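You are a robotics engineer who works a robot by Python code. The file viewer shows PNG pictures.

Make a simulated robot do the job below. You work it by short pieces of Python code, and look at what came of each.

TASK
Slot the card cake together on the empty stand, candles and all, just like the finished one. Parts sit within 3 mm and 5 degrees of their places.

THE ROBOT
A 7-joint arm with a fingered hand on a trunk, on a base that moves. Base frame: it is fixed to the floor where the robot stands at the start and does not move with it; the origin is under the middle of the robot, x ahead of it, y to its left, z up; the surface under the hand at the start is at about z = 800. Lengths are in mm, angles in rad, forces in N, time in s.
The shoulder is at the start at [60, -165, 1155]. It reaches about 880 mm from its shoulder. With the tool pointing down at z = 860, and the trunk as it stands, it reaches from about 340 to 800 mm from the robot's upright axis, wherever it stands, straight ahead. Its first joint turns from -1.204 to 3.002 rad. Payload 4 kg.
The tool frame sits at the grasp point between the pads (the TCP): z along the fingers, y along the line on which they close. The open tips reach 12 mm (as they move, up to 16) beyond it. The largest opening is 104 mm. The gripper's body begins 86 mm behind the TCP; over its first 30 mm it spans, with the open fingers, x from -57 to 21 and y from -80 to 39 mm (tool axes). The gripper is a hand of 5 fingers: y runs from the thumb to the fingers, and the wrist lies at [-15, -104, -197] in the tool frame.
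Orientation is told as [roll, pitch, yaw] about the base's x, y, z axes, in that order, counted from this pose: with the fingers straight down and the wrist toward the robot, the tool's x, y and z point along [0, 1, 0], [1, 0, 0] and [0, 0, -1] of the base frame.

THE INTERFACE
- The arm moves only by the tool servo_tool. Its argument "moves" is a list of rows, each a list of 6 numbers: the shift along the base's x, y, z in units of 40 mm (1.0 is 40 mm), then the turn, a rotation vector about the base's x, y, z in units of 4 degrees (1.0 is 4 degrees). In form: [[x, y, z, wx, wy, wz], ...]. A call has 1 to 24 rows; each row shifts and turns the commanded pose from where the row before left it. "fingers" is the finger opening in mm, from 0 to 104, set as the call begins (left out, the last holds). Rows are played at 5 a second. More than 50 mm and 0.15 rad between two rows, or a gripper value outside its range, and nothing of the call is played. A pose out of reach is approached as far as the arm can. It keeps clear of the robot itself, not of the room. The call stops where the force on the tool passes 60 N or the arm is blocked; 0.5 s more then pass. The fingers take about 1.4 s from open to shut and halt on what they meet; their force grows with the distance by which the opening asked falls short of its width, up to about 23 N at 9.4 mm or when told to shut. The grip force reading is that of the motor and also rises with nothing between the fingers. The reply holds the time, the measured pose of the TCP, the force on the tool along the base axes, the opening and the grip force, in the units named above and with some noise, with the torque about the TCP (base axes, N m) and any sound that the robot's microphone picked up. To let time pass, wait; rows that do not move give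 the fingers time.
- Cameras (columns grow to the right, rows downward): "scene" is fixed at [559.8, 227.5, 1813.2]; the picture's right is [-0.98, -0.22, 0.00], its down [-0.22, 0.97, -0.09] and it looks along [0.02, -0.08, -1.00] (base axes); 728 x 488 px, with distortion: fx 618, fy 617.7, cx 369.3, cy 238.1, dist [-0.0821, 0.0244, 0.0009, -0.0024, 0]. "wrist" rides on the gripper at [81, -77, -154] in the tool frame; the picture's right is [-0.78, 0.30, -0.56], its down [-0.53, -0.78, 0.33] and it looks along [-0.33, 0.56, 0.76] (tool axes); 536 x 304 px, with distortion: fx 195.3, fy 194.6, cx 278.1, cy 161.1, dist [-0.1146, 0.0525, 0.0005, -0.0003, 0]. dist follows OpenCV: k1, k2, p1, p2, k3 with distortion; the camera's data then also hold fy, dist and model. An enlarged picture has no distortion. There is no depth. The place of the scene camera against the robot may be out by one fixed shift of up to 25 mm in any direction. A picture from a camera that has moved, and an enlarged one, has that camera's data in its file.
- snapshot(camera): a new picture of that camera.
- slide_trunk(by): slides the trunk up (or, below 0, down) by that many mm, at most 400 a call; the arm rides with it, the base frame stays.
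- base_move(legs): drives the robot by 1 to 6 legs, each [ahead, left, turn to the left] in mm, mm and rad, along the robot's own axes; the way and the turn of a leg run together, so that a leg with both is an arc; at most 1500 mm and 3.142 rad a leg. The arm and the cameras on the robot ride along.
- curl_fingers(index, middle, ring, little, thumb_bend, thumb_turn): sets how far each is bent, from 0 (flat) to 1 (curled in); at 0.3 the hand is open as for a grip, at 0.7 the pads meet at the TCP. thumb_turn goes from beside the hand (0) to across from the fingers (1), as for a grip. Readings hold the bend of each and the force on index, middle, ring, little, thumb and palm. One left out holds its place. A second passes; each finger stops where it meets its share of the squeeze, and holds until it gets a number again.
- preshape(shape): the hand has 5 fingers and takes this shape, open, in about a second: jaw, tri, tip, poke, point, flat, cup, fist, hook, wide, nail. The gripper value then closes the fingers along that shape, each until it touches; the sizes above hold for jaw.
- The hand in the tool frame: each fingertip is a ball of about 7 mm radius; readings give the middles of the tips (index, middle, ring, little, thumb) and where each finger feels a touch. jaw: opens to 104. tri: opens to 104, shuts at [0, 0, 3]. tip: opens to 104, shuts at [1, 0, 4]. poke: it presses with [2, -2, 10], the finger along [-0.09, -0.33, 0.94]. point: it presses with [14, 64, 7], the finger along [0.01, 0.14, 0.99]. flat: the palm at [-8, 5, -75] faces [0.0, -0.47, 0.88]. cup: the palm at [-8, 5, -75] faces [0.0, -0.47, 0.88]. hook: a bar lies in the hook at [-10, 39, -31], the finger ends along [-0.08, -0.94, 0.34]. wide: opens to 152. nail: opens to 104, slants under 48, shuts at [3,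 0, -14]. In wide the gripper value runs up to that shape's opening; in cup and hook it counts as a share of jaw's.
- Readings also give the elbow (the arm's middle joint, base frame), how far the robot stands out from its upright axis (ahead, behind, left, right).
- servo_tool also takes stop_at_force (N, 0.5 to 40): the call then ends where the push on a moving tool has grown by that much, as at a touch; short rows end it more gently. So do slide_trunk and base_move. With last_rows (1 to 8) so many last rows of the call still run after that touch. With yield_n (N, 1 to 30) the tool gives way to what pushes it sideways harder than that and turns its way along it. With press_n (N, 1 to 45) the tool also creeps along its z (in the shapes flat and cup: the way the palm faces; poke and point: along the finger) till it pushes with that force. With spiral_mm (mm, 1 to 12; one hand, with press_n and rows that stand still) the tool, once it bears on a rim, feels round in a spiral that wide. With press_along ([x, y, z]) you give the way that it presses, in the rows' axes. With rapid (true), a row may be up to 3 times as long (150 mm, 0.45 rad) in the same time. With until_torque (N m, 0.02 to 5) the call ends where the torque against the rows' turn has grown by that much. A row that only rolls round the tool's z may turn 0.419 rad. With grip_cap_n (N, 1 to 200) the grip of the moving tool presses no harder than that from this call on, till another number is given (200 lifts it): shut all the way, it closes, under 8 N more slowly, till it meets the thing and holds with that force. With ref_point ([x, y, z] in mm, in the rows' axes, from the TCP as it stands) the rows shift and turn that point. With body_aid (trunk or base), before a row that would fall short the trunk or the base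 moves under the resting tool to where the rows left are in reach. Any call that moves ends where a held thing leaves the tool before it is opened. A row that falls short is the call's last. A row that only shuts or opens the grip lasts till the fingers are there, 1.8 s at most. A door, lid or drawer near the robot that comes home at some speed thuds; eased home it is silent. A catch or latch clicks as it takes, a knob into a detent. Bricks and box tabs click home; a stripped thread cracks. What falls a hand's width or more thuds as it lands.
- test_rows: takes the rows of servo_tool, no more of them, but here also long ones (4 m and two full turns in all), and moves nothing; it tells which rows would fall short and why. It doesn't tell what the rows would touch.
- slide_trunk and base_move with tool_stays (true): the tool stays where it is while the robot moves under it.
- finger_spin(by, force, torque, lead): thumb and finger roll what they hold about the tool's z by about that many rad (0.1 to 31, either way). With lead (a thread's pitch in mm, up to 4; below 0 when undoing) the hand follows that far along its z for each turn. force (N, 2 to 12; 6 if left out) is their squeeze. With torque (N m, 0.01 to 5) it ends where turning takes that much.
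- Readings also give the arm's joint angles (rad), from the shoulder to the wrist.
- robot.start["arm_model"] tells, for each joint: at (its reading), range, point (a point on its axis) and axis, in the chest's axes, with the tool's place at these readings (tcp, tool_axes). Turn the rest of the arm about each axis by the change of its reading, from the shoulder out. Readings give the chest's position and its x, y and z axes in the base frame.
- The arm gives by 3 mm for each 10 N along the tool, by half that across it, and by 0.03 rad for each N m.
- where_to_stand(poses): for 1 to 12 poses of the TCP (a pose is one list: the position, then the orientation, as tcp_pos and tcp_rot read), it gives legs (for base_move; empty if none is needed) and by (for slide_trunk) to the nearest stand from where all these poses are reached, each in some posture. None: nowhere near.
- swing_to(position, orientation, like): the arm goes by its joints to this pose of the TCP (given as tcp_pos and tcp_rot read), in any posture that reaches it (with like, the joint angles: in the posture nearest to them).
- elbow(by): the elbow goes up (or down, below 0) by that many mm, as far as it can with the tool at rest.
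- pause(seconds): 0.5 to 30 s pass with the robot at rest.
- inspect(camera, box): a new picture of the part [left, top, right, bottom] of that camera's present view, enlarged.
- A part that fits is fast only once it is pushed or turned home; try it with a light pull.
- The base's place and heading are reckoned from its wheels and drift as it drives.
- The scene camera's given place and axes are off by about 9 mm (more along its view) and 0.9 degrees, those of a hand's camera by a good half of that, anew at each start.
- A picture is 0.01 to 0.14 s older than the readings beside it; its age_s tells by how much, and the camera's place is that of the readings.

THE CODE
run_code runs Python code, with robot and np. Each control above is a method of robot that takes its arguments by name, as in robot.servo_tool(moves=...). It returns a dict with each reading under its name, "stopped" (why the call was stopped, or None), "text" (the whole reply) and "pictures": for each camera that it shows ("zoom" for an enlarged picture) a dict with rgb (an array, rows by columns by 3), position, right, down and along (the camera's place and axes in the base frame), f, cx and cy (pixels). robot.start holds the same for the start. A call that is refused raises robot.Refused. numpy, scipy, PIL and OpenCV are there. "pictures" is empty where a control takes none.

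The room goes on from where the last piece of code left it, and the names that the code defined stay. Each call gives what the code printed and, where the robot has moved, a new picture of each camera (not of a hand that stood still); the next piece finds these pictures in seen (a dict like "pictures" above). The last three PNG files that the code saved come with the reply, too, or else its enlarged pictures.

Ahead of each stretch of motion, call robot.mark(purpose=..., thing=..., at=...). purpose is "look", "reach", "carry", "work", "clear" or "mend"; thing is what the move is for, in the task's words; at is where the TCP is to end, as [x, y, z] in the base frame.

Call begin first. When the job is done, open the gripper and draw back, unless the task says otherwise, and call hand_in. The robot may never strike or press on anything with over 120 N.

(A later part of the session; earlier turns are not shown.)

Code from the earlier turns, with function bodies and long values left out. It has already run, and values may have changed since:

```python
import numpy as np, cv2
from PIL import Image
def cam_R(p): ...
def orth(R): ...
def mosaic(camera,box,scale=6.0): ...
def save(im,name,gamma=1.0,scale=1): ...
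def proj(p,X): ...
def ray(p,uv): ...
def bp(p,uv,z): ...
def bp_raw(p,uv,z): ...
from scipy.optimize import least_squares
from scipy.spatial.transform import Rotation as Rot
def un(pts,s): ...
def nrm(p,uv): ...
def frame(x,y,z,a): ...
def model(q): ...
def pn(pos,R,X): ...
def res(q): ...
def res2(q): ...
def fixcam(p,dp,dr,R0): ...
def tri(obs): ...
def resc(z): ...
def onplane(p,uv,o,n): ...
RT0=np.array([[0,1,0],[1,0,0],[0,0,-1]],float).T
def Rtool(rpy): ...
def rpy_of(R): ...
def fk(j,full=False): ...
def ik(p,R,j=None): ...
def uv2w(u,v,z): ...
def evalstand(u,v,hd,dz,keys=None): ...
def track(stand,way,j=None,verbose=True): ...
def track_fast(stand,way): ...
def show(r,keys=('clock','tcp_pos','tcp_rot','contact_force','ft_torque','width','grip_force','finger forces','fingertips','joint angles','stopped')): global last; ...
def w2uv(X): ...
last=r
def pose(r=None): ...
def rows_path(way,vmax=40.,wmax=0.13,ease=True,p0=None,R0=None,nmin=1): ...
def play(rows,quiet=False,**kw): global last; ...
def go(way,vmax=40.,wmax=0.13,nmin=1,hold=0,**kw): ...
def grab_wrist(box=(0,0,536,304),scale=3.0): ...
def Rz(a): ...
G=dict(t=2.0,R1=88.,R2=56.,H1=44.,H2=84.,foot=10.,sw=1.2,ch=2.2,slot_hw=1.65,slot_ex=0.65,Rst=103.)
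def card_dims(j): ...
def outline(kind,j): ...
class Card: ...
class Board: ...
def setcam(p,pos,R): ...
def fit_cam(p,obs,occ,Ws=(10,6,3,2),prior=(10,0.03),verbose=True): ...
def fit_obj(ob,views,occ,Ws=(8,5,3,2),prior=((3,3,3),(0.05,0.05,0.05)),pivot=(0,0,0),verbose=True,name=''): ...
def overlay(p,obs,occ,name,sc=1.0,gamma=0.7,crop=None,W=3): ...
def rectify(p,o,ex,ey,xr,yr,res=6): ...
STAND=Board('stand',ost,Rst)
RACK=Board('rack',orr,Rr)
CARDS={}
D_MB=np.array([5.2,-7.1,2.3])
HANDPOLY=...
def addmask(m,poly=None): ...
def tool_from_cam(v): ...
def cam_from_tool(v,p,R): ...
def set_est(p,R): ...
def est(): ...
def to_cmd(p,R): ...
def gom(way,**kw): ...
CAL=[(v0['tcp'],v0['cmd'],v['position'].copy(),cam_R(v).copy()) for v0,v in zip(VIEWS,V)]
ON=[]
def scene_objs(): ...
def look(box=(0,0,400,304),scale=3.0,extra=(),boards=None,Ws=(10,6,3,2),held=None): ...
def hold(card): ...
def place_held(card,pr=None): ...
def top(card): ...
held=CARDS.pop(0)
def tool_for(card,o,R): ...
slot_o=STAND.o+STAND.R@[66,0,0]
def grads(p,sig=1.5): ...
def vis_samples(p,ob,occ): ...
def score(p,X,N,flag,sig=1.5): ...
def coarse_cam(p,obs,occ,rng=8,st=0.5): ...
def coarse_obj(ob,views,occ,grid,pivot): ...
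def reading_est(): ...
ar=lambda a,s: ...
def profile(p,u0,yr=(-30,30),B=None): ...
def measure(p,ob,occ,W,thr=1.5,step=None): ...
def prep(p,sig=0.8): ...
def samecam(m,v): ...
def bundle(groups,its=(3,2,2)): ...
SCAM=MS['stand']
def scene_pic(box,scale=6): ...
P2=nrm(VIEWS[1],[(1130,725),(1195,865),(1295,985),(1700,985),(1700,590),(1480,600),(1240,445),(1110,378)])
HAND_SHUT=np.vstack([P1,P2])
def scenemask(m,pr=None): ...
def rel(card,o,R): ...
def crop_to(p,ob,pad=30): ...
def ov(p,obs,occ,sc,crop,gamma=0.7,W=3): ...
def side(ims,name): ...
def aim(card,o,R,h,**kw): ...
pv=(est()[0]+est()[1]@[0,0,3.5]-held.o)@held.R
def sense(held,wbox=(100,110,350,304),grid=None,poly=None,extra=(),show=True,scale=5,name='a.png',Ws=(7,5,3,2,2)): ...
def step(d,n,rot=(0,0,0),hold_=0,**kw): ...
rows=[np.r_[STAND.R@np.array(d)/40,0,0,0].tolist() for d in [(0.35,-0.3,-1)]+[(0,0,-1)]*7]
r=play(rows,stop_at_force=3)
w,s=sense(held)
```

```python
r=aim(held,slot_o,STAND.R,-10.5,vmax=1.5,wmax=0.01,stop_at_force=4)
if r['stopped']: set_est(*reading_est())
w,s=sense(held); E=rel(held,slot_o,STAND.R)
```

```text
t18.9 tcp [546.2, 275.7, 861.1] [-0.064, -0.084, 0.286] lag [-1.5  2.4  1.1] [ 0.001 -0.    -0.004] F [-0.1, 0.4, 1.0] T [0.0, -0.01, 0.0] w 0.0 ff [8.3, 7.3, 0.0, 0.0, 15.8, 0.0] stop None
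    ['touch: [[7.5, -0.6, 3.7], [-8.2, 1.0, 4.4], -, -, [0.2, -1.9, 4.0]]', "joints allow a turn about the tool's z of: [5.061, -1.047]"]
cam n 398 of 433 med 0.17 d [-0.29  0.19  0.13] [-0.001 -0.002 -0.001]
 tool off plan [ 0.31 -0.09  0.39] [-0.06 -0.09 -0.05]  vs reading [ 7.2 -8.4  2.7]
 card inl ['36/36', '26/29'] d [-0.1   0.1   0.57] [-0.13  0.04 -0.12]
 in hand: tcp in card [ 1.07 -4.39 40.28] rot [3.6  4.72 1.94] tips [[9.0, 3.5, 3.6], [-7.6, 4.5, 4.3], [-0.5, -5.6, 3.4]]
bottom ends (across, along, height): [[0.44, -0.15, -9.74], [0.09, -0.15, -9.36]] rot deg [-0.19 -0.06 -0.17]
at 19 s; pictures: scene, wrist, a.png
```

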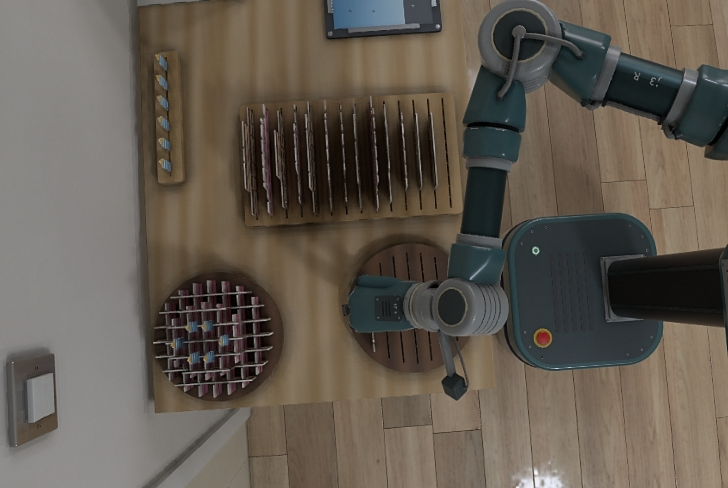

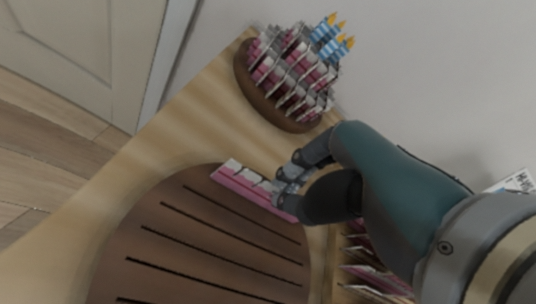

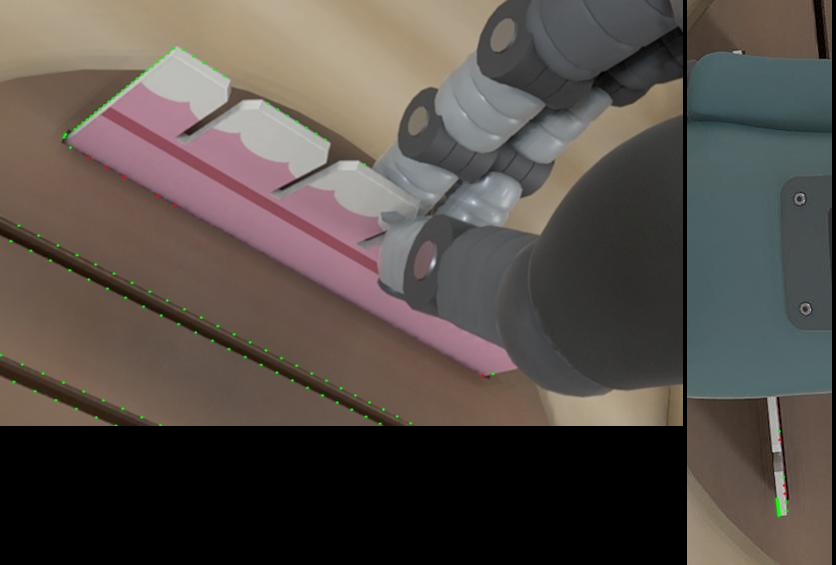

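```python
def release(up=22,opening=12):
    p,R=est()
    r=play([[0]*6]*2,fingers=opening,quiet=True)
    return r
p,R=est()
robot.mark(purpose='clear',thing='short pink card',at=(p+[0,0,25]-D_MB).tolist())
rows=[[0]*6]*3+rows_path([to_cmd(p+[0,0,25],R)],vmax=12)
r=play(rows,fingers=12)
held.o=slot_o.copy(); held.R=STAND.R.copy(); ON.append(held)
c=CARDS[3]
Rg=RACK.R@Rot.from_rotvec([np.radians(10),0,0]).as_matrix()@RT0
gp=c.o+c.R@[0,-51,top(c)-2.5]
robot.mark(purpose='reach',thing='second short pink card',at=(gp-D_MB).tolist())
p,R=est()
r=gom([(p+[5,-60,45],R),(gp+[0,0,75],Rg)])
r=robot.preshape(shape='tip'); show(r)
r=gom([(gp+[0,0,48],Rg)],vmax=10,fingers=14,hold=2)
print(r['fingertips'])
set_est(*reading_est())
v=look()
mf=samecam(mosaic('wrist',[200,110,380,260],5),v); save(mf['rgb'],'a.png',0.6,1.3)
ms=scene_pic([375,50,475,160]); save(ms['rgb'],'b.png',0.5,1.3)
```

```text
t21.5 tcp [546.9, 275.5, 885.5] [-0.062, -0.084, 0.287] lag [-0.8  2.2  0.5] [ 0.003  0.    -0.003] F [-0.5, 0.8, -0.1] T [0.0, -0.01, 0.01] w 10.5 ff [0.1, 0.0, 0.0, 0.0, 0.1, 0.0] stop None
    ["joints allow a turn about the tool's z of: [5.061, -1.047]"]
t23.9 tcp [564.6, -29.9, 933.6] [0.172, -0.006, 0.289] lag [-0.3 -0.4  1.1] [-0.    -0.008 -0.002] F [0.1, 0.1, -1.0] T [0.0, 0.0, -0.01] w 10.5 ff [0.0, 0.0, 0.0, 0.0, 0.0, 0.0] stop None
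    ["joints allow a turn about the tool's z of: [5.76, -0.175]"]
clock: 24.8 | tcp_pos: [564.9, -29.0, 932.3] | tcp_rot: [0.174, -0.004, 0.289] | contact_force: [0.2, -0.3, 0.6] | ft_torque: [-0.02, -0.01, 0.02] | width: 95.9 | grip_force: 0.0 | finger forces: [0.0, 0.1, 0.0, 0.1, 0.1, 0.1] | fingertips: [[0.9, 56.0, 3.3], [-8.9, -2.6, -46.2], [-24.8, -7.0, -55.6], [-36.4, -9.3, -62.4], [-0.2, -58.0, 2.4]] | joint angles: [1.407, 1.504, -1.489, 2.061, -1.892, 0.881, -2.417] | stopped: None
t26.5 tcp [563.6, -29.4, 906.3] [0.174, -0.004, 0.289] lag [-1.3  0.1  0.8] [ 0.001 -0.005 -0.002] F [-0.3, 0.2, -0.4] T [0.0, 0.0, 0.02] w 16.4 ff [0.0, 0.0, 0.0, 0.1, 0.0, 0.0] stop None
    ['mean force: [0.01, 0.05, 0.07]', "joints allow a turn about the tool's z of: [5.76, -0.175]"]
[[0.6, 13.0, 4.6], [-9.0, -4.0, -47.8], [-25.0, -6.9, -56.5], [-35.5, -7.4, -61.1], [-0.1, -16.3, 3.5]]
cam n 533 of 632 med 0.31 d [ 1.1  -0.19 -1.48] [ 0.002  0.002 -0.   ]
at 27 s; pictures: scene, wrist, a.png, b.png
```

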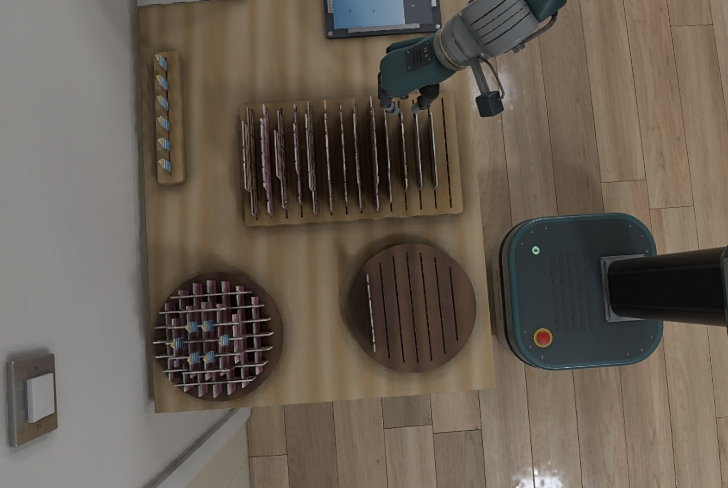

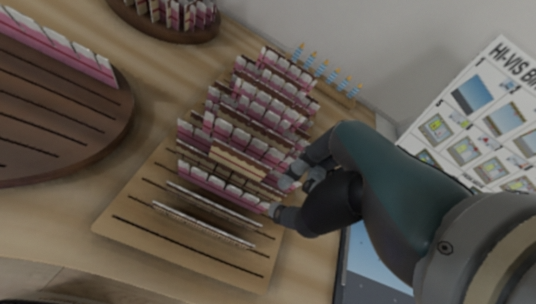

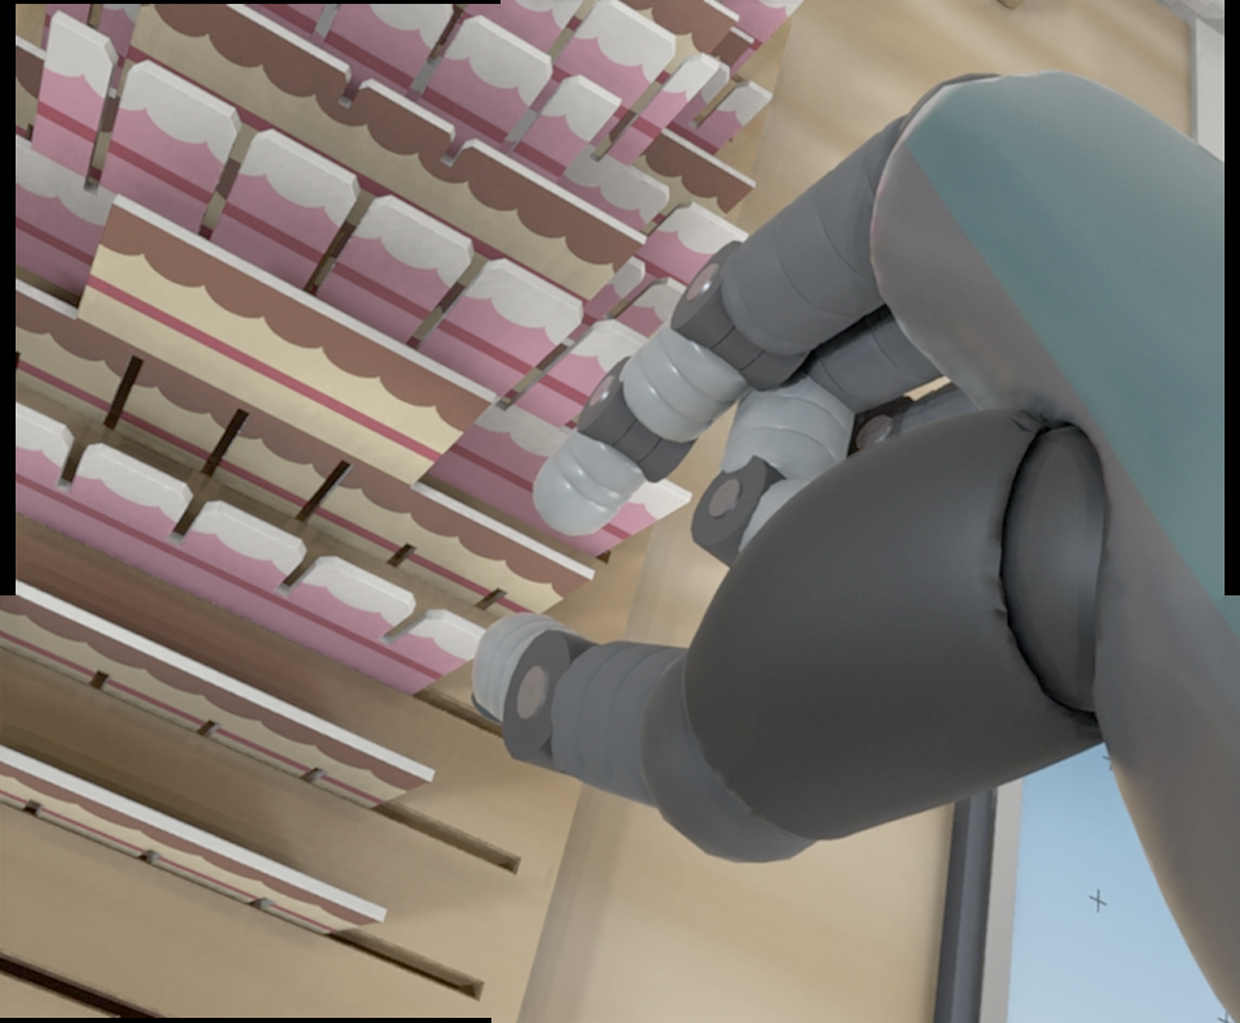

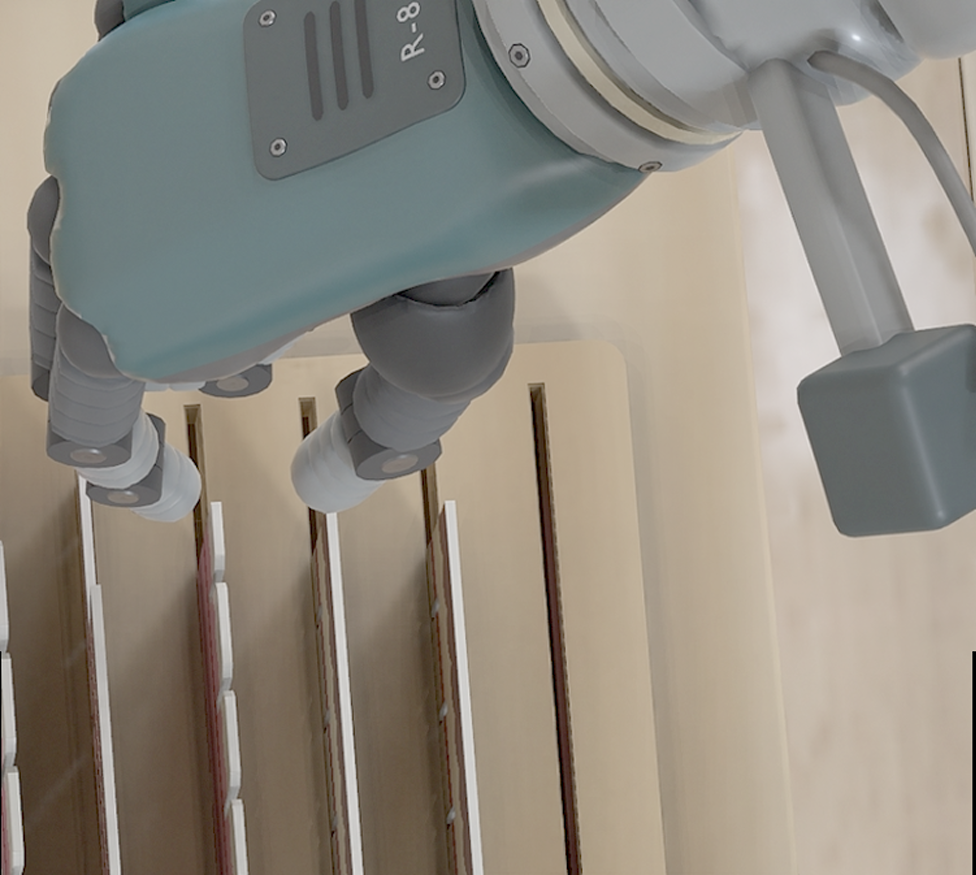

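```python
p,R=est()
for k,(a,b) in {'PIP':((703,283),(88,456)),'DIP':((603,398),(123,497)),'mid DIP':((725,497),(232,383)),'thumb IP':((533,692),(398,463)),'index tip':((577,493),(168,488)),'thumb tip':((522,680),(325,479))}.items():
    X,e=tri([(mf,un(a,1.3)),(ms,un(b,1.3))]); print(k,((X-p)@R).round(1),e)
for uv,dz in (((48,445),35),((30,385),55)):
    print(((bp(ms,un(uv,1.3),p[2]+dz)-p)@R).round(1))
mf=addmask(mf); sr=scenemask(scene_pic([300,85,475,230]))
for i in (1,2,3,4,5,6,7,8):
    fit_obj(CARDS[i],[v,mf,sr],scene_objs(),Ws=(4,3,2),prior=((0.3,3,1),(0.003,0.05,0.003)),name=str(i))
    print('   ',((CARDS[i].o-RACK.o)@RACK.R-[(i-6.5)*24,0,0]).round(2),np.degrees(Rot.from_matrix(RACK.R.T@CARDS[i].R).as_rotvec()).round(2))
```

```text
PIP [ 12.1  29.7 -34.4] [np.float64(1.7), np.float64(1.3)]
DIP [ 7.7 22.3 -8.4] [np.float64(2.2), np.float64(1.8)]
mid DIP [ -1.2   2.2 -33.1] [np.float64(1.3), np.float64(0.9)]
thumb IP [  9.5 -28.6 -18.4] [np.float64(1.8), np.float64(1.2)]
index tip [ 0.4 12.8  3.6] [np.float64(2.4), np.float64(2.0)]
thumb tip [ -1.5 -17.7   6.8] [np.float64(5.4), np.float64(4.2)]
[  9.4  36.8 -33.8]
[  7.9  40.2 -54.4]
1 inl ['137/147', '77/82', '138/139'] d [ 0.12 -0.33  0.82] [-0.52 -0.2  -0.03]
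    [  0.18  -0.38 -11.88] [-0.21  0.    0.01]
2 inl ['142/146', '89/92', '113/113'] d [ 0.05 -0.13  0.37] [-0.04 -0.19 -0.07]
    [  0.26  -0.28 -12.1 ] [-0.   -0.16 -0.01]
3 inl ['55/60', '30/32', '52/52'] d [-0.18  0.11  0.12] [ 0.12 -0.15 -0.01]
    [-0.08 -0.19 -1.86] [ 0.11 -0.04  0.01]
4 inl ['168/175', '122/131', '150/153'] d [-0.04 -0.02 -0.08] [ 0.16 -0.06  0.  ]
    [  0.21  -0.3  -12.28] [ 0.19  1.51 -0.  ]
5 inl ['71/81', '46/50', '109/137'] d [-0.05 -0.01 -0.17] [ 0.29 -0.05  0.01]
    [-0.16 -0.26 -2.17] [ 0.29 -1.93  0.01]
6 inl ['113/120', '70/72', '203/211'] d [ 0.41 -0.27 -1.76] [ 0.21 -0.31  0.02]
    [  0.17  -0.2  -12.63] [ 0.21  1.58 -0.  ]
7 inl ['51/67', '18/25', '119/124'] d [-0.03 -0.15 -1.57] [ 0.35  0.06 -0.  ]
    [-0.09 -0.09 -2.43] [ 0.35 -2.   -0.01]
8 inl ['88/96', '27/29', '110/127'] d [-0.02 -0.09 -1.65] [0.36 0.19 0.03]
    [-0.08 -0.03 -2.51] [ 0.36 -1.87  0.01]
at 27 s; pictures: 299_zoom.png, 300_zoom.png, 301_zoom.png
```

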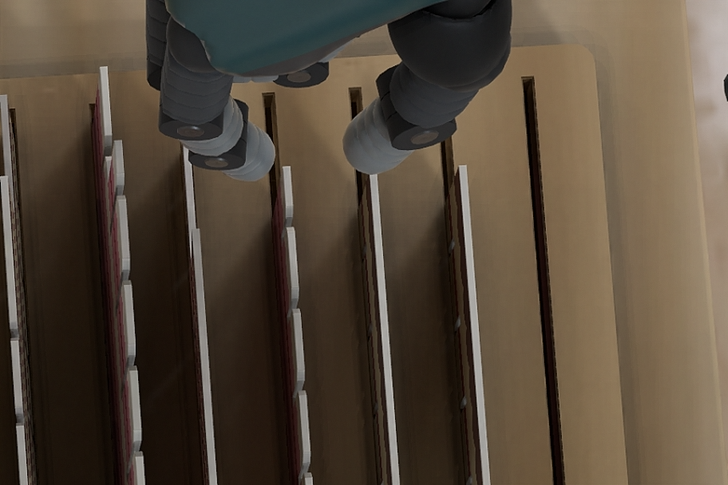

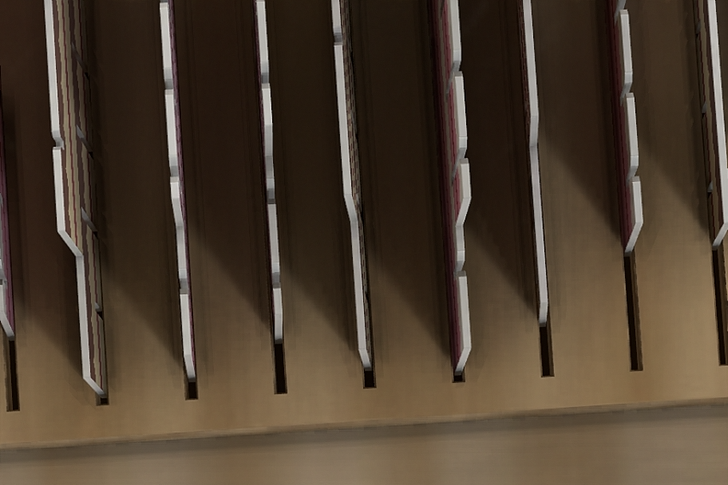

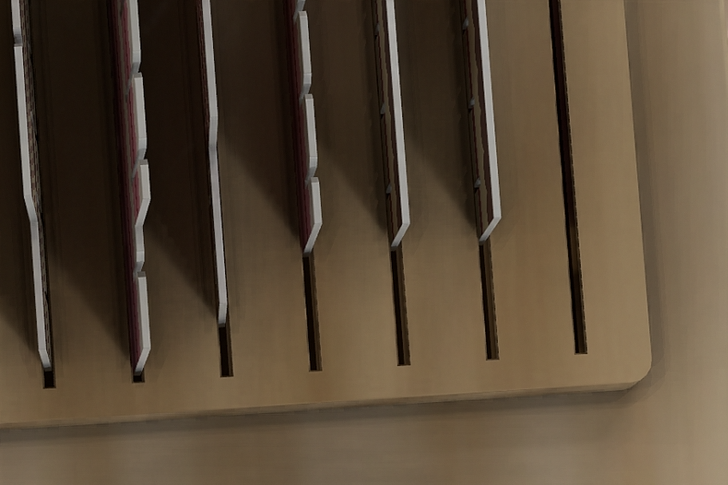

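```python
def tiny(): Image.fromarray(np.zeros((8,8,3),np.uint8)).save('a.png')
c=CARDS[3]; gp=c.o+c.R@[0.5,-51,top(c)-3.0]
r=gom([(gp,Rg)],vmax=5,fingers=11,stop_at_force=3)
if r['stopped']: set_est(*reading_est())
v=look(); print('tcp in card frame',((est()[0]-c.o)@c.R).round(2),r['fingertips'])
mf=samecam(mosaic('wrist',[160,110,350,260],5),v); save(mf['rgb'],'a.png',0.6,1.0)
```

```text
t29.3 tcp [564.5, -27.7, 858.7] [0.172, -0.001, 0.288] lag [-1.7  0.9 -0.7] [ 0.001 -0.005 -0.001] F [-0.2, -0.8, 1.0] T [0.01, 0.01, 0.0] w 9.1 ff [0.0, 0.0, 0.0, 0.0, 0.0, 0.0] stop None
    ["joints allow a turn about the tool's z of: [5.76, -0.175]"]
cam n 415 of 467 med 0.3 d [ 0.28 -0.12  0.15] [0.    0.    0.001]
tcp in card frame [  0.72 -51.08  42.1 ] [[1.4, 12.2, 3.8], [-9.6, -3.7, -47.2], [-25.0, -6.9, -56.5], [-36.2, -8.9, -61.3], [0.5, -14.2, 3.0]]
at 29 s; pictures: scene, wrist, a.png
```

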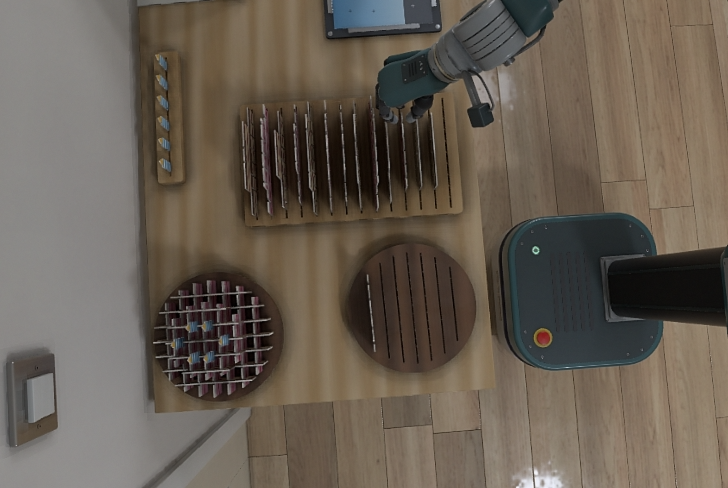

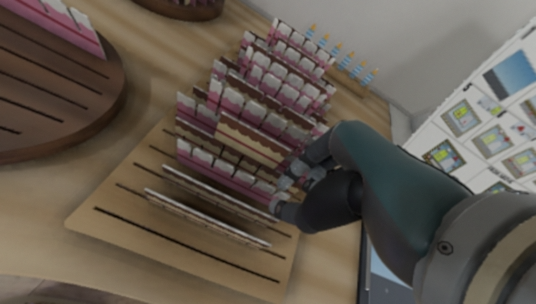

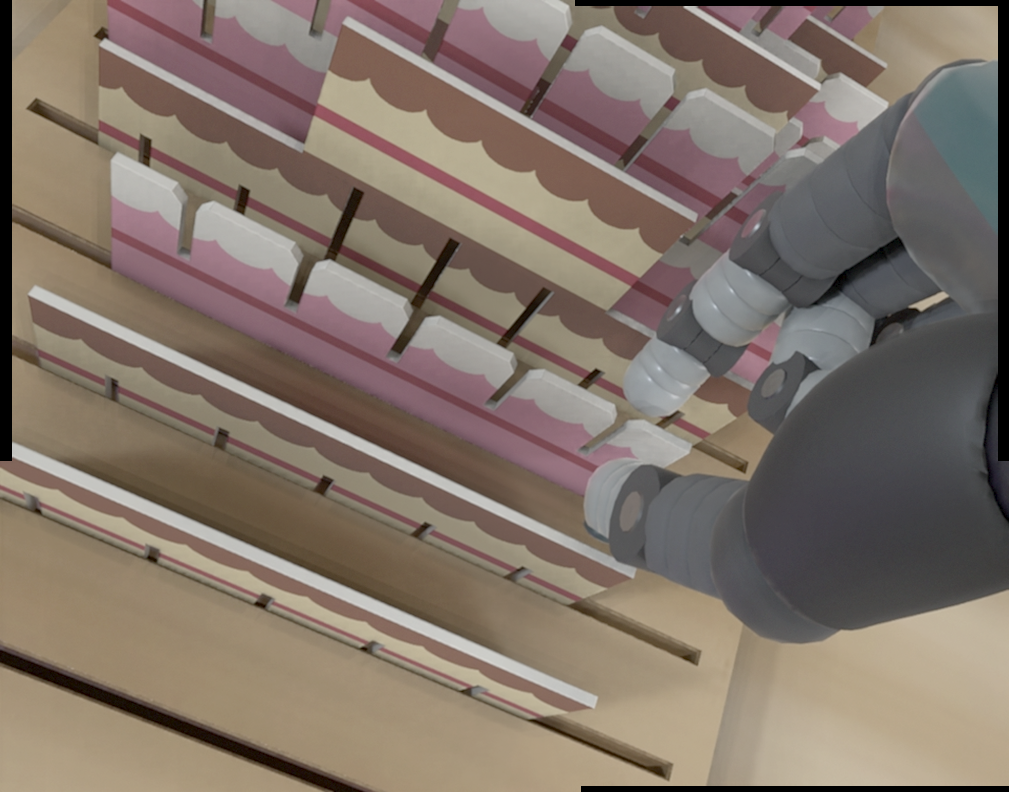

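```python
r=play([[0]*6]*4,fingers=0,grip_cap_n=13); print(r['fingertips'])
held=CARDS.pop(3); hold(held); held.zmin=None
slot_o=STAND.o+STAND.R@[-66,0,0]
robot.mark(purpose='carry',thing='second short pink card',at=(tool_for(held,slot_o,STAND.R)[0]-D_MB).tolist())
p,R=est()
r=gom([(p+[0,0,24],R)],vmax=8); print(r['fingertips'])
w,s=sense(held,wbox=(90,90,350,280),grid=[ar(1,0.5),ar(1,1),ar(1,1),ar(3,0.5),ar(7,0.5),ar(6,0.3)],poly=HANDPOLY)
rel(held,RACK.o+RACK.R@[-84,0,0],RACK.R)
```

```text
t30.8 tcp [564.5, -27.7, 858.6] [0.173, -0.003, 0.287] lag [-1.7  0.9 -0.8] [ 0.002 -0.006 -0.002] F [0.5, -0.3, -1.0] T [0.0, 0.01, -0.03] w 0.0 ff [12.6, 0.0, 0.1, 0.0, 12.4, 0.0] stop None
    ['mean force: [0.16, 0.0, -0.05]', 'touch: [[3.7, 1.1, 4.0], -, -, -, [1.5, -0.8, 2.6]]', "joints allow a turn about the tool's z of: [5.76, -0.175]"]
[[2.3, 4.1, 3.1], [-8.5, -4.1, -54.9], [-25.6, -6.9, -63.0], [-35.9, -8.2, -68.1], [1.5, -5.1, 2.6]]
t32.0 tcp [564.5, -28.2, 883.9] [0.173, -0.003, 0.287] lag [-1.7  0.4  0.5] [ 0.002 -0.006 -0.002] F [0.2, -0.2, 0.9] T [0.02, 0.0, 0.01] w 0.0 ff [12.0, 0.0, 0.1, 0.1, 12.1, 0.1] stop None
    ['touch: [[2.1, 1.1, 3.7], -, -, -, [1.0, -0.5, 2.9]]', "joints allow a turn about the tool's z of: [5.76, -0.175]"]
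[[2.3, 4.1, 3.1], [-8.6, -1.4, -59.3], [-25.4, -4.0, -64.8], [-37.3, -4.5, -70.3], [0.0, -5.6, 2.6]]
cam n 297 of 357 med 0.64 d [ 0.64  0.52 -1.9 ] [0.001 0.003 0.   ]
 tool off plan [-0.19  0.02  0.81] [0.12 0.12 0.02]  vs reading [ 6.4 -7.3  1.8]
 coarse [-0.5  0.  -1.   3.  -1.   0.9] inl ['17/111', '32/100'] d [0.03 0.   0.72] [-0.97 -0.27 -0.01]
 in hand: tcp in card [  1.28 -50.92  42.39] rot [-7.87 -1.26  0.95] tips [[2.3, 4.1, 3.1], [-8.6, -1.4, -59.3], [0.0, -5.6, 2.6]]
bottom ends (across, along, height): [[-1.53, 1.54, 16.87], [0.35, 1.64, 12.31]] rot deg [ 2.25 -1.19  0.9 ]
at 32 s; pictures: scene, wrist, a.png
```

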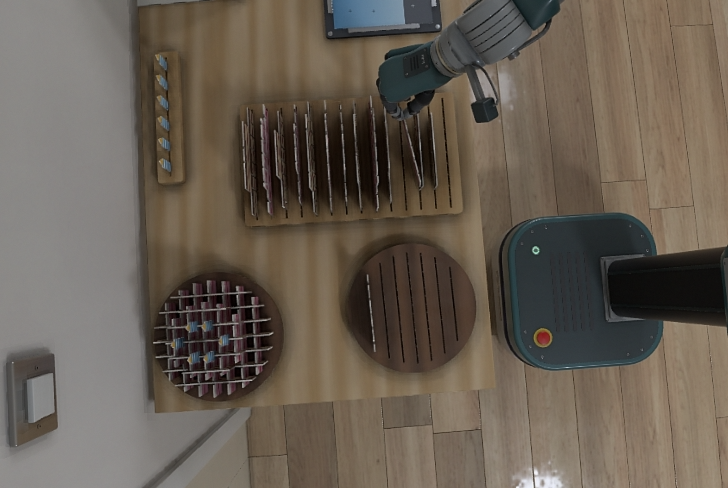

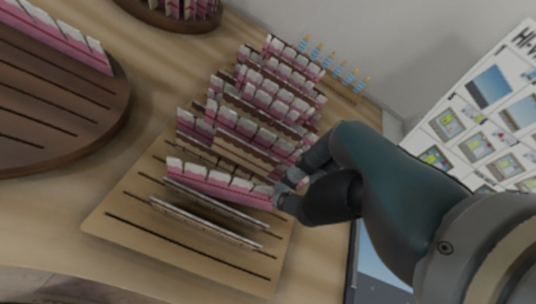

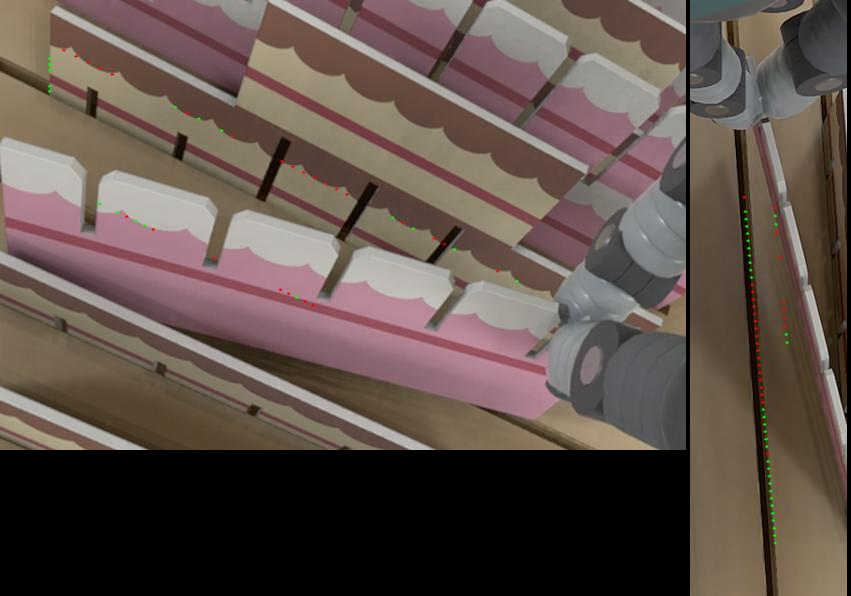

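```python
held.ho,held.hR=held.prev; place_held(held)
pv=(est()[0]+est()[1]@[0,0,3.5]-held.o)@held.R
Rr_=Rot.from_rotvec([0,0,np.radians(11)]).as_matrix(); held.o=held.o+held.R@(pv-Rr_@pv); held.R=held.R@Rr_
s=scenemask(scene_pic([370,95,460,210])); s['mask'][:200]=True
print(coarse_obj(held,[w,s],scene_objs(),[ar(1.5,0.5),ar(1,1),ar(1,1),ar(4,0.5),ar(6,0.75),ar(2,0.25)],pv))
fit_obj(held,[w,s],scene_objs(),Ws=(6,4,3,2),pivot=pv); hold(held)
rel(held,RACK.o+RACK.R@[-84,0,0],RACK.R)
side([ov(w,[held],scene_objs()+[held],1.0,crop_to(w,held,50)),ov(s,[held],scene_objs(),1.0,crop_to(s,held,50))],'a.png')
```

```text
(array([ 0. ,  0. ,  1. , -1. ,  4.5, -1. ]), np.float64(145.1818098179026))
 inl ['73/78', '37/88'] d [-0.03  0.17  0.31] [-0.39  0.08  0.01]
bottom ends (across, along, height): [[-23.08, -3.6, 12.13], [-2.64, -1.76, 14.56]] rot deg [-1.6   4.5  10.06]
at 32 s; pictures: a.png
```

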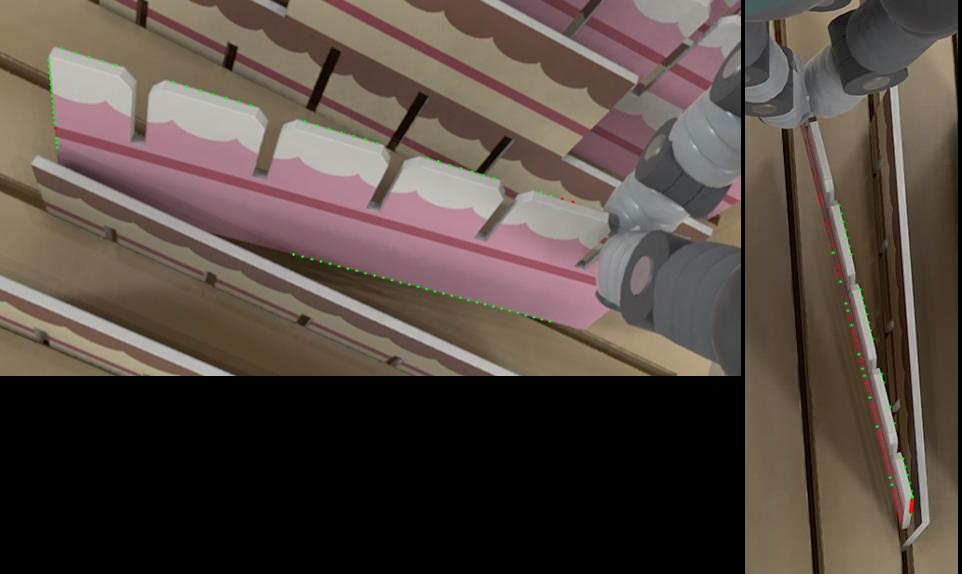

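```python
o3=RACK.o+RACK.R@[-86,0,0]
r=gom([tool_for(held,o3+[0,0,30],RACK.R),tool_for(held,o3+[0,0,52],RACK.R)],vmax=8,wmax=0.045); print(r['fingertips'])
HAND_TIP=np.vstack([nrm(mf,[(975,52),(905,85),(775,195),(735,215),(720,260),(690,300),(655,330),(640,380),(612,410),(595,440),(592,490),(600,525),(640,555),(710,600),(750,638),(800,650),(840,637),(1009,597)]),P2])
w,s=sense(held,wbox=(90,90,350,280),grid=[ar(1,0.5),ar(1,1),ar(1,1),ar(4,0.5),ar(5,0.5),ar(5,0.25)],poly=HAND_TIP)
rel(held,o3,RACK.R)
```

```text
t34.2 tcp [562.7, -29.2, 911.2] [0.201, -0.071, 0.113] lag [-1.6 -0.1 -0. ] [-0.006  0.001  0.   ] F [0.0, 0.4, -0.7] T [0.02, -0.03, 0.0] w 0.0 ff [12.5, 0.0, 0.0, 0.0, 12.5, 0.0] stop None
    ['touch: [[1.7, 1.1, 3.8], -, -, -, [1.4, -0.7, 2.8]]', "joints allow a turn about the tool's z of: [5.585, -0.349]"]
[[2.3, 4.1, 3.1], [-8.6, -1.4, -59.3], [-25.4, -4.0, -64.8], [-37.3, -4.5, -70.3], [0.0, -5.6, 2.6]]
cam n 356 of 358 med 0.63 d [-0.15  2.47 -1.14] [-0.007  0.001  0.001]
 tool off plan [ 0.16 -0.16 -0.93] [-0.36  0.15  0.06]  vs reading [ 6.5 -6.9  1.4]
 coarse [0. 0. 1. 0. 1. 2.] inl ['114/122', '59/102'] d [ 0.43  0.28 -1.42] [ 0.44 -0.16  0.07]
 in hand: tcp in card [ -0.03 -51.54  41.18] rot [-11.24   6.33  11.53] tips [[2.3, 4.1, 3.1], [-8.6, -1.4, -59.3], [0.0, -5.6, 2.6]]
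bottom ends (across, along, height): [[-4.33, 0.07, 40.87], [-0.0, 0.15, 40.65]] rot deg [0.09 1.   2.13]
at 34 s; pictures: scene, wrist, a.png
```

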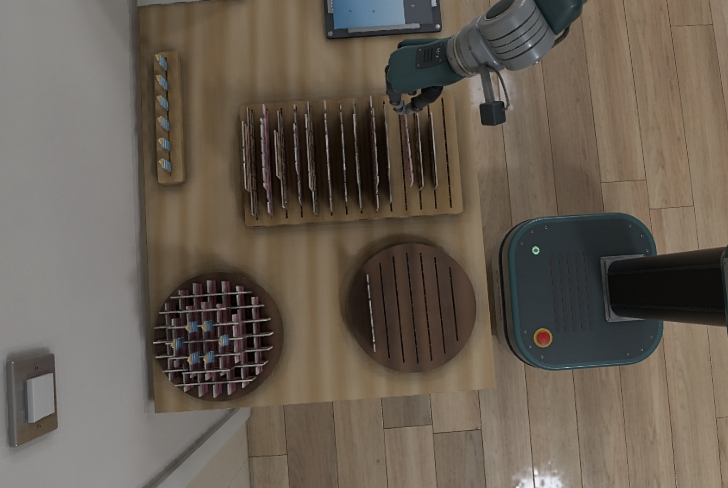

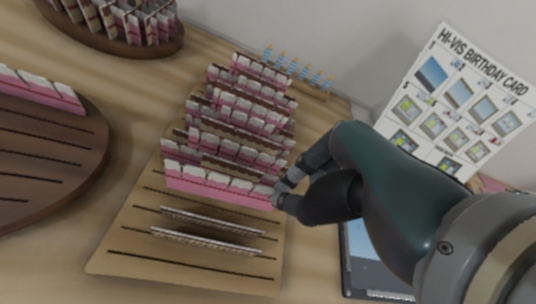

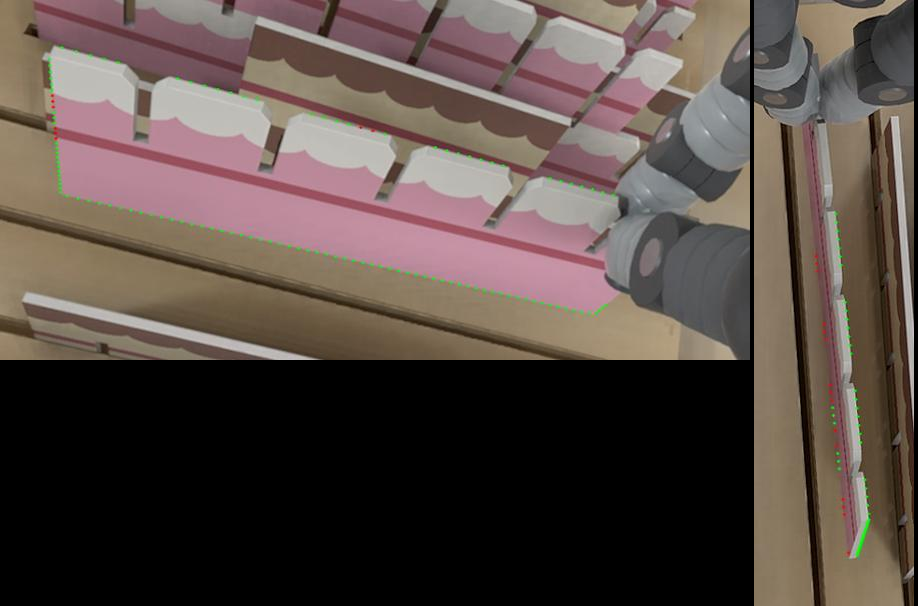

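```python
m=measure(w,RACK,scene_objs()+[held],4); print([np.median(m['off'][(m['B']==b).all(1)]).round(2) for b in ([1,0,0],[-1,0,0],[0,1,0],[0,-1,0])])
def _samples(s,cam,step=4.0):
    A=[]; hw=G['slot_hw'] if s.kind=='stand' else 1.72
    for k,(u,L) in enumerate(s.slots()):
        for y in np.linspace(-L+2,L-2,int(2*L/step)):
            for sg in (1,-1): A.append([u+sg*hw,y,0,0,1,0,sg,0,0,1])
        for sg in (1,-1):
            for dx in (-0.4,0,0.4): A.append([u+dx,sg*L,0,1,0,0,0,sg,0,2])
    return np.array(A,float)
Board.samples=_samples
r=gom([tool_for(held,o3+RACK.R@[-5,60,65],RACK.R),tool_for(held,slot_o+STAND.R@[5,-50,55],STAND.R),tool_for(held,slot_o+[0,0,18],STAND.R)],vmax=30)
set_est(*reading_est())
w,s=sense(held,wbox=(60,60,350,280),grid=[ar(0.5,0.5),ar(1,1),ar(1,0.5),ar(2,0.25),ar(1.5,0.5),ar(1.5,0.25)],poly=HAND_TIP,extra=ON)
E=rel(held,slot_o,STAND.R)
```

```text
[np.float64(1.24), np.float64(0.39), np.float64(0.05), np.float64(0.07)]
t36.6 tcp [436.0, 189.9, 882.1] [0.209, -0.092, 0.105] lag [-0.8  2.3  1.3] [ 0.    -0.002 -0.003] F [0.7, 0.4, -0.9] T [-0.01, -0.03, 0.03] w 0.0 ff [12.7, 0.0, 0.0, 0.0, 12.8, 0.0] stop None
    ['touch: [[1.9, 1.4, 4.2], -, -, -, [1.5, -0.1, 2.7]]', "joints allow a turn about the tool's z of: [4.887, -1.222]"]
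cam n 542 of 588 med 0.13 d [ 1.19  1.76 -1.03] [-0.005  0.002 -0.004]
 tool off plan [ 1.49 -0.29 -1.03] [-0.23  0.2  -0.21]  vs reading [ 6.7 -6.9  1.3]
 coarse [ 0.5  1.   0.  -0.5  0.5 -1.2] inl ['122/122', '84/98'] d [-0.29 -0.45 -0.58] [ 0.5  -0.19 -0.08]
 in hand: tcp in card [ -0.22 -52.11  41.75] rot [-11.34   6.5   10.18] tips [[2.3, 4.1, 3.1], [-8.6, -1.4, -59.3], [1.0, -7.0, 3.6]]
bottom ends (across, along, height): [[4.93, 2.39, 8.35], [1.41, 2.45, 8.62]] rot deg [-0.13  0.33 -1.73]
at 37 s; pictures: scene, wrist, a.png
```

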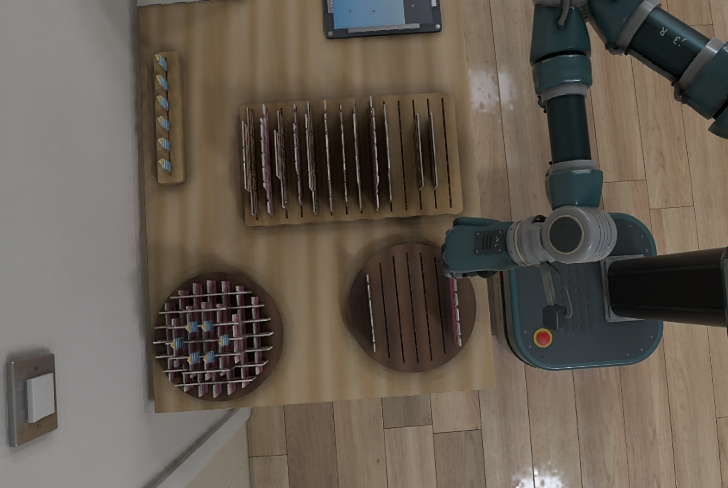

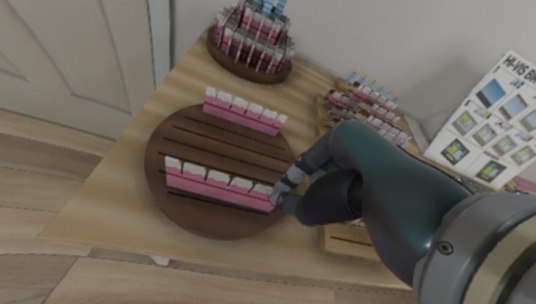

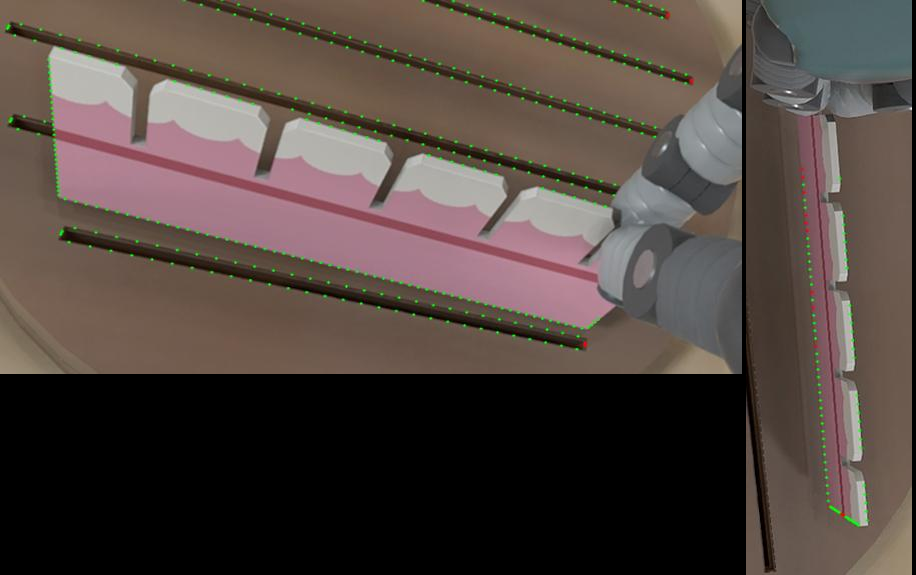

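```python
def endres(w,B=None):
    B=B or STAND
    m=measure(w,B,scene_objs()+[held],4); out=[]
    for b in ([1,0,0],[-1,0,0],[0,1,0],[0,-1,0]):
        k=(m['B']==b).all(1); out.append(np.median(m['off'][k]).round(2) if k.any() else None)
    print(' slot edge residuals px',out)
endres(w)
r=aim(held,slot_o,STAND.R,2.2,vmax=3,wmax=0.02)
w,s=sense(held,wbox=(60,60,350,280),poly=HAND_TIP,extra=ON,scale=6); endres(w)
E=rel(held,slot_o,STAND.R)
```

```text
slot edge residuals px [np.float64(-0.01), np.float64(0.03), np.float64(0.47), np.float64(1.15)]
t37.7 tcp [435.1, 185.8, 875.0] [0.208, -0.095, 0.131] lag [-0.7  1.2  0.6] [-0.004  0.    -0.007] F [0.1, 0.9, -0.3] T [0.01, 0.0, -0.02] w 0.0 ff [12.7, 0.1, 0.0, 0.0, 12.7, 0.1] stop None
    ['touch: [[2.3, 1.0, 4.0], -, -, -, [1.9, -0.9, 2.5]]', "joints allow a turn about the tool's z of: [5.061, -1.222]"]
cam n 504 of 551 med 0.16 d [-0.41  1.24  0.5 ] [-0.004  0.001 -0.001]
 tool off plan [-0.57 -0.06  0.59] [-0.19  0.1  -0.05]  vs reading [ 6.1 -6.1  2.6]
 card inl ['122/122', '29/58'] d [ 0.03 -0.12  0.1 ] [0.02 0.15 0.05]
 in hand: tcp in card [ -0.26 -51.98  41.65] rot [-11.32   6.66  10.22] tips [[2.3, 4.1, 3.1], [-8.6, -1.4, -59.3], [1.0, -7.0, 3.6]]
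 slot edge residuals px [np.float64(-0.0), np.float64(0.08), np.float64(2.44), np.float64(0.07)]
bottom ends (across, along, height): [[-0.76, -0.34, 2.57], [-0.75, -0.34, 2.91]] rot deg [-0.17  0.24  0.  ]
at 38 s; pictures: scene, wrist, a.png
```

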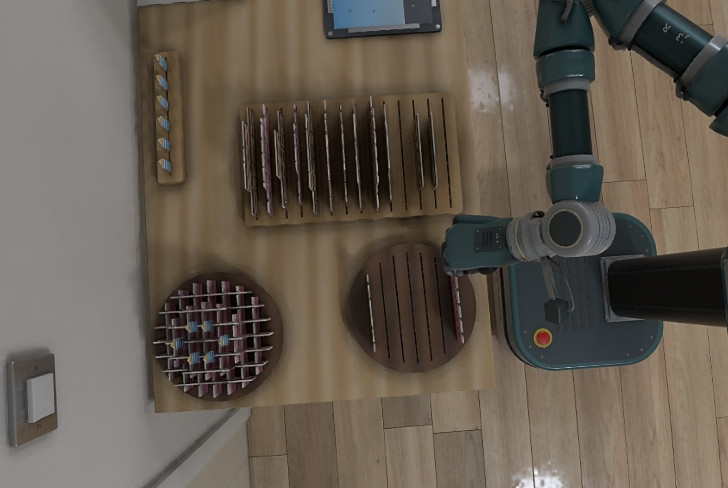

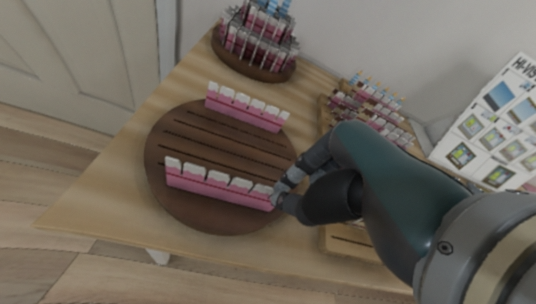

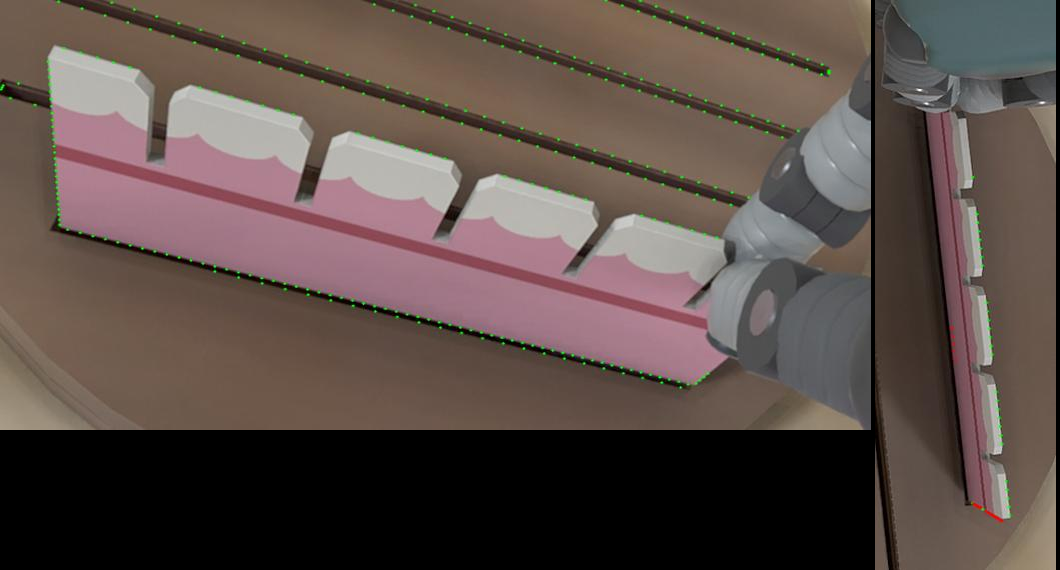

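```python
def fit_cam(p,obs,occ,Ws=(10,6,3,2),prior=(10,0.03),verbose=True):
    pos0=p['position'].copy(); R0=orth(cam_R(p)); x=np.zeros(6)
    for W in Ws:
        ms=[(o,measure(p,o,occ,max(W,int(round(p['f']/260))) if isinstance(o,Board) else W)) for o in obs]; ms=[(o,m) for o,m in ms if m]
        X=np.vstack([m['L']@o.R.T+o.o for o,m in ms]); N=np.vstack([m['N'] for o,m in ms]); U=np.vstack([m['uv'] for o,m in ms]); w=np.concatenate([m['w']*(1 if o.kind=='stand' else 0.6) for o,m in ms])
        def f(x):
            setcam(p,pos0+x[:3],R0@Rot.from_rotvec(x[3:]).as_matrix().T)
            return np.r_[((proj(p,X)-U)*N).sum(1)*w,x[:3]/prior[0],x[3:]/prior[1]]
        s=least_squares(f,x,loss='cauchy',f_scale=max(0.5,W/3),x_scale=[1,1,1,.004,.004,.004]); x=s.x; r=f(x)[:-6]/w
    if verbose: print('cam n',len(r),'of',sum(m['n'] for o,m in ms),'med',np.median(np.abs(r)).round(2),'d',x[:3].round(2),x[3:].round(4))
    return x
fit_cam(w,[STAND,RACK]+ON,scene_objs()+[held],Ws=(5,4,3,2)); endres(w)
set_est(*tool_from_cam(w)); place_held(held); pv=(est()[0]+est()[1]@[0,0,3.5]-held.o)@held.R
fit_obj(held,[w,s],scene_objs(),Ws=(4,3,2),pivot=pv); hold(held); E=rel(held,slot_o,STAND.R)
ims=[]
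for j in (-3,-2,-1,0,1,2):
    L=card_dims(j)[0]+0.7
    col=[]
    for sg in (1,-1):
        a=(255*(rectify(w,STAND.o+STAND.R@[22*j,sg*L,0],STAND.R[:,0],STAND.R[:,1],(-4,4),(-4,4),24)/255.)**0.5).astype(np.uint8)
        a[96,:50]=(0,255,0); a[96,142:]=(0,255,0); col.append(a)
    ims.append(np.vstack(col))
side(ims,'a.png')
```

```text
cam n 533 of 547 med 0.17 d [-0.14 -1.19 -1.36] [ 0.003 -0.004  0.002]
 slot edge residuals px [np.float64(0.0), np.float64(0.0), np.float64(0.14), np.float64(0.33)]
 inl ['121/121', '51/57'] d [-0.25 -0.03  0.4 ] [-0.03 -0.09 -0.04]
bottom ends (across, along, height): [[-0.49, -0.95, 2.03], [-0.37, -0.95, 2.21]] rot deg [-0.09 -0.1   0.06]
at 38 s; pictures: a.png
```

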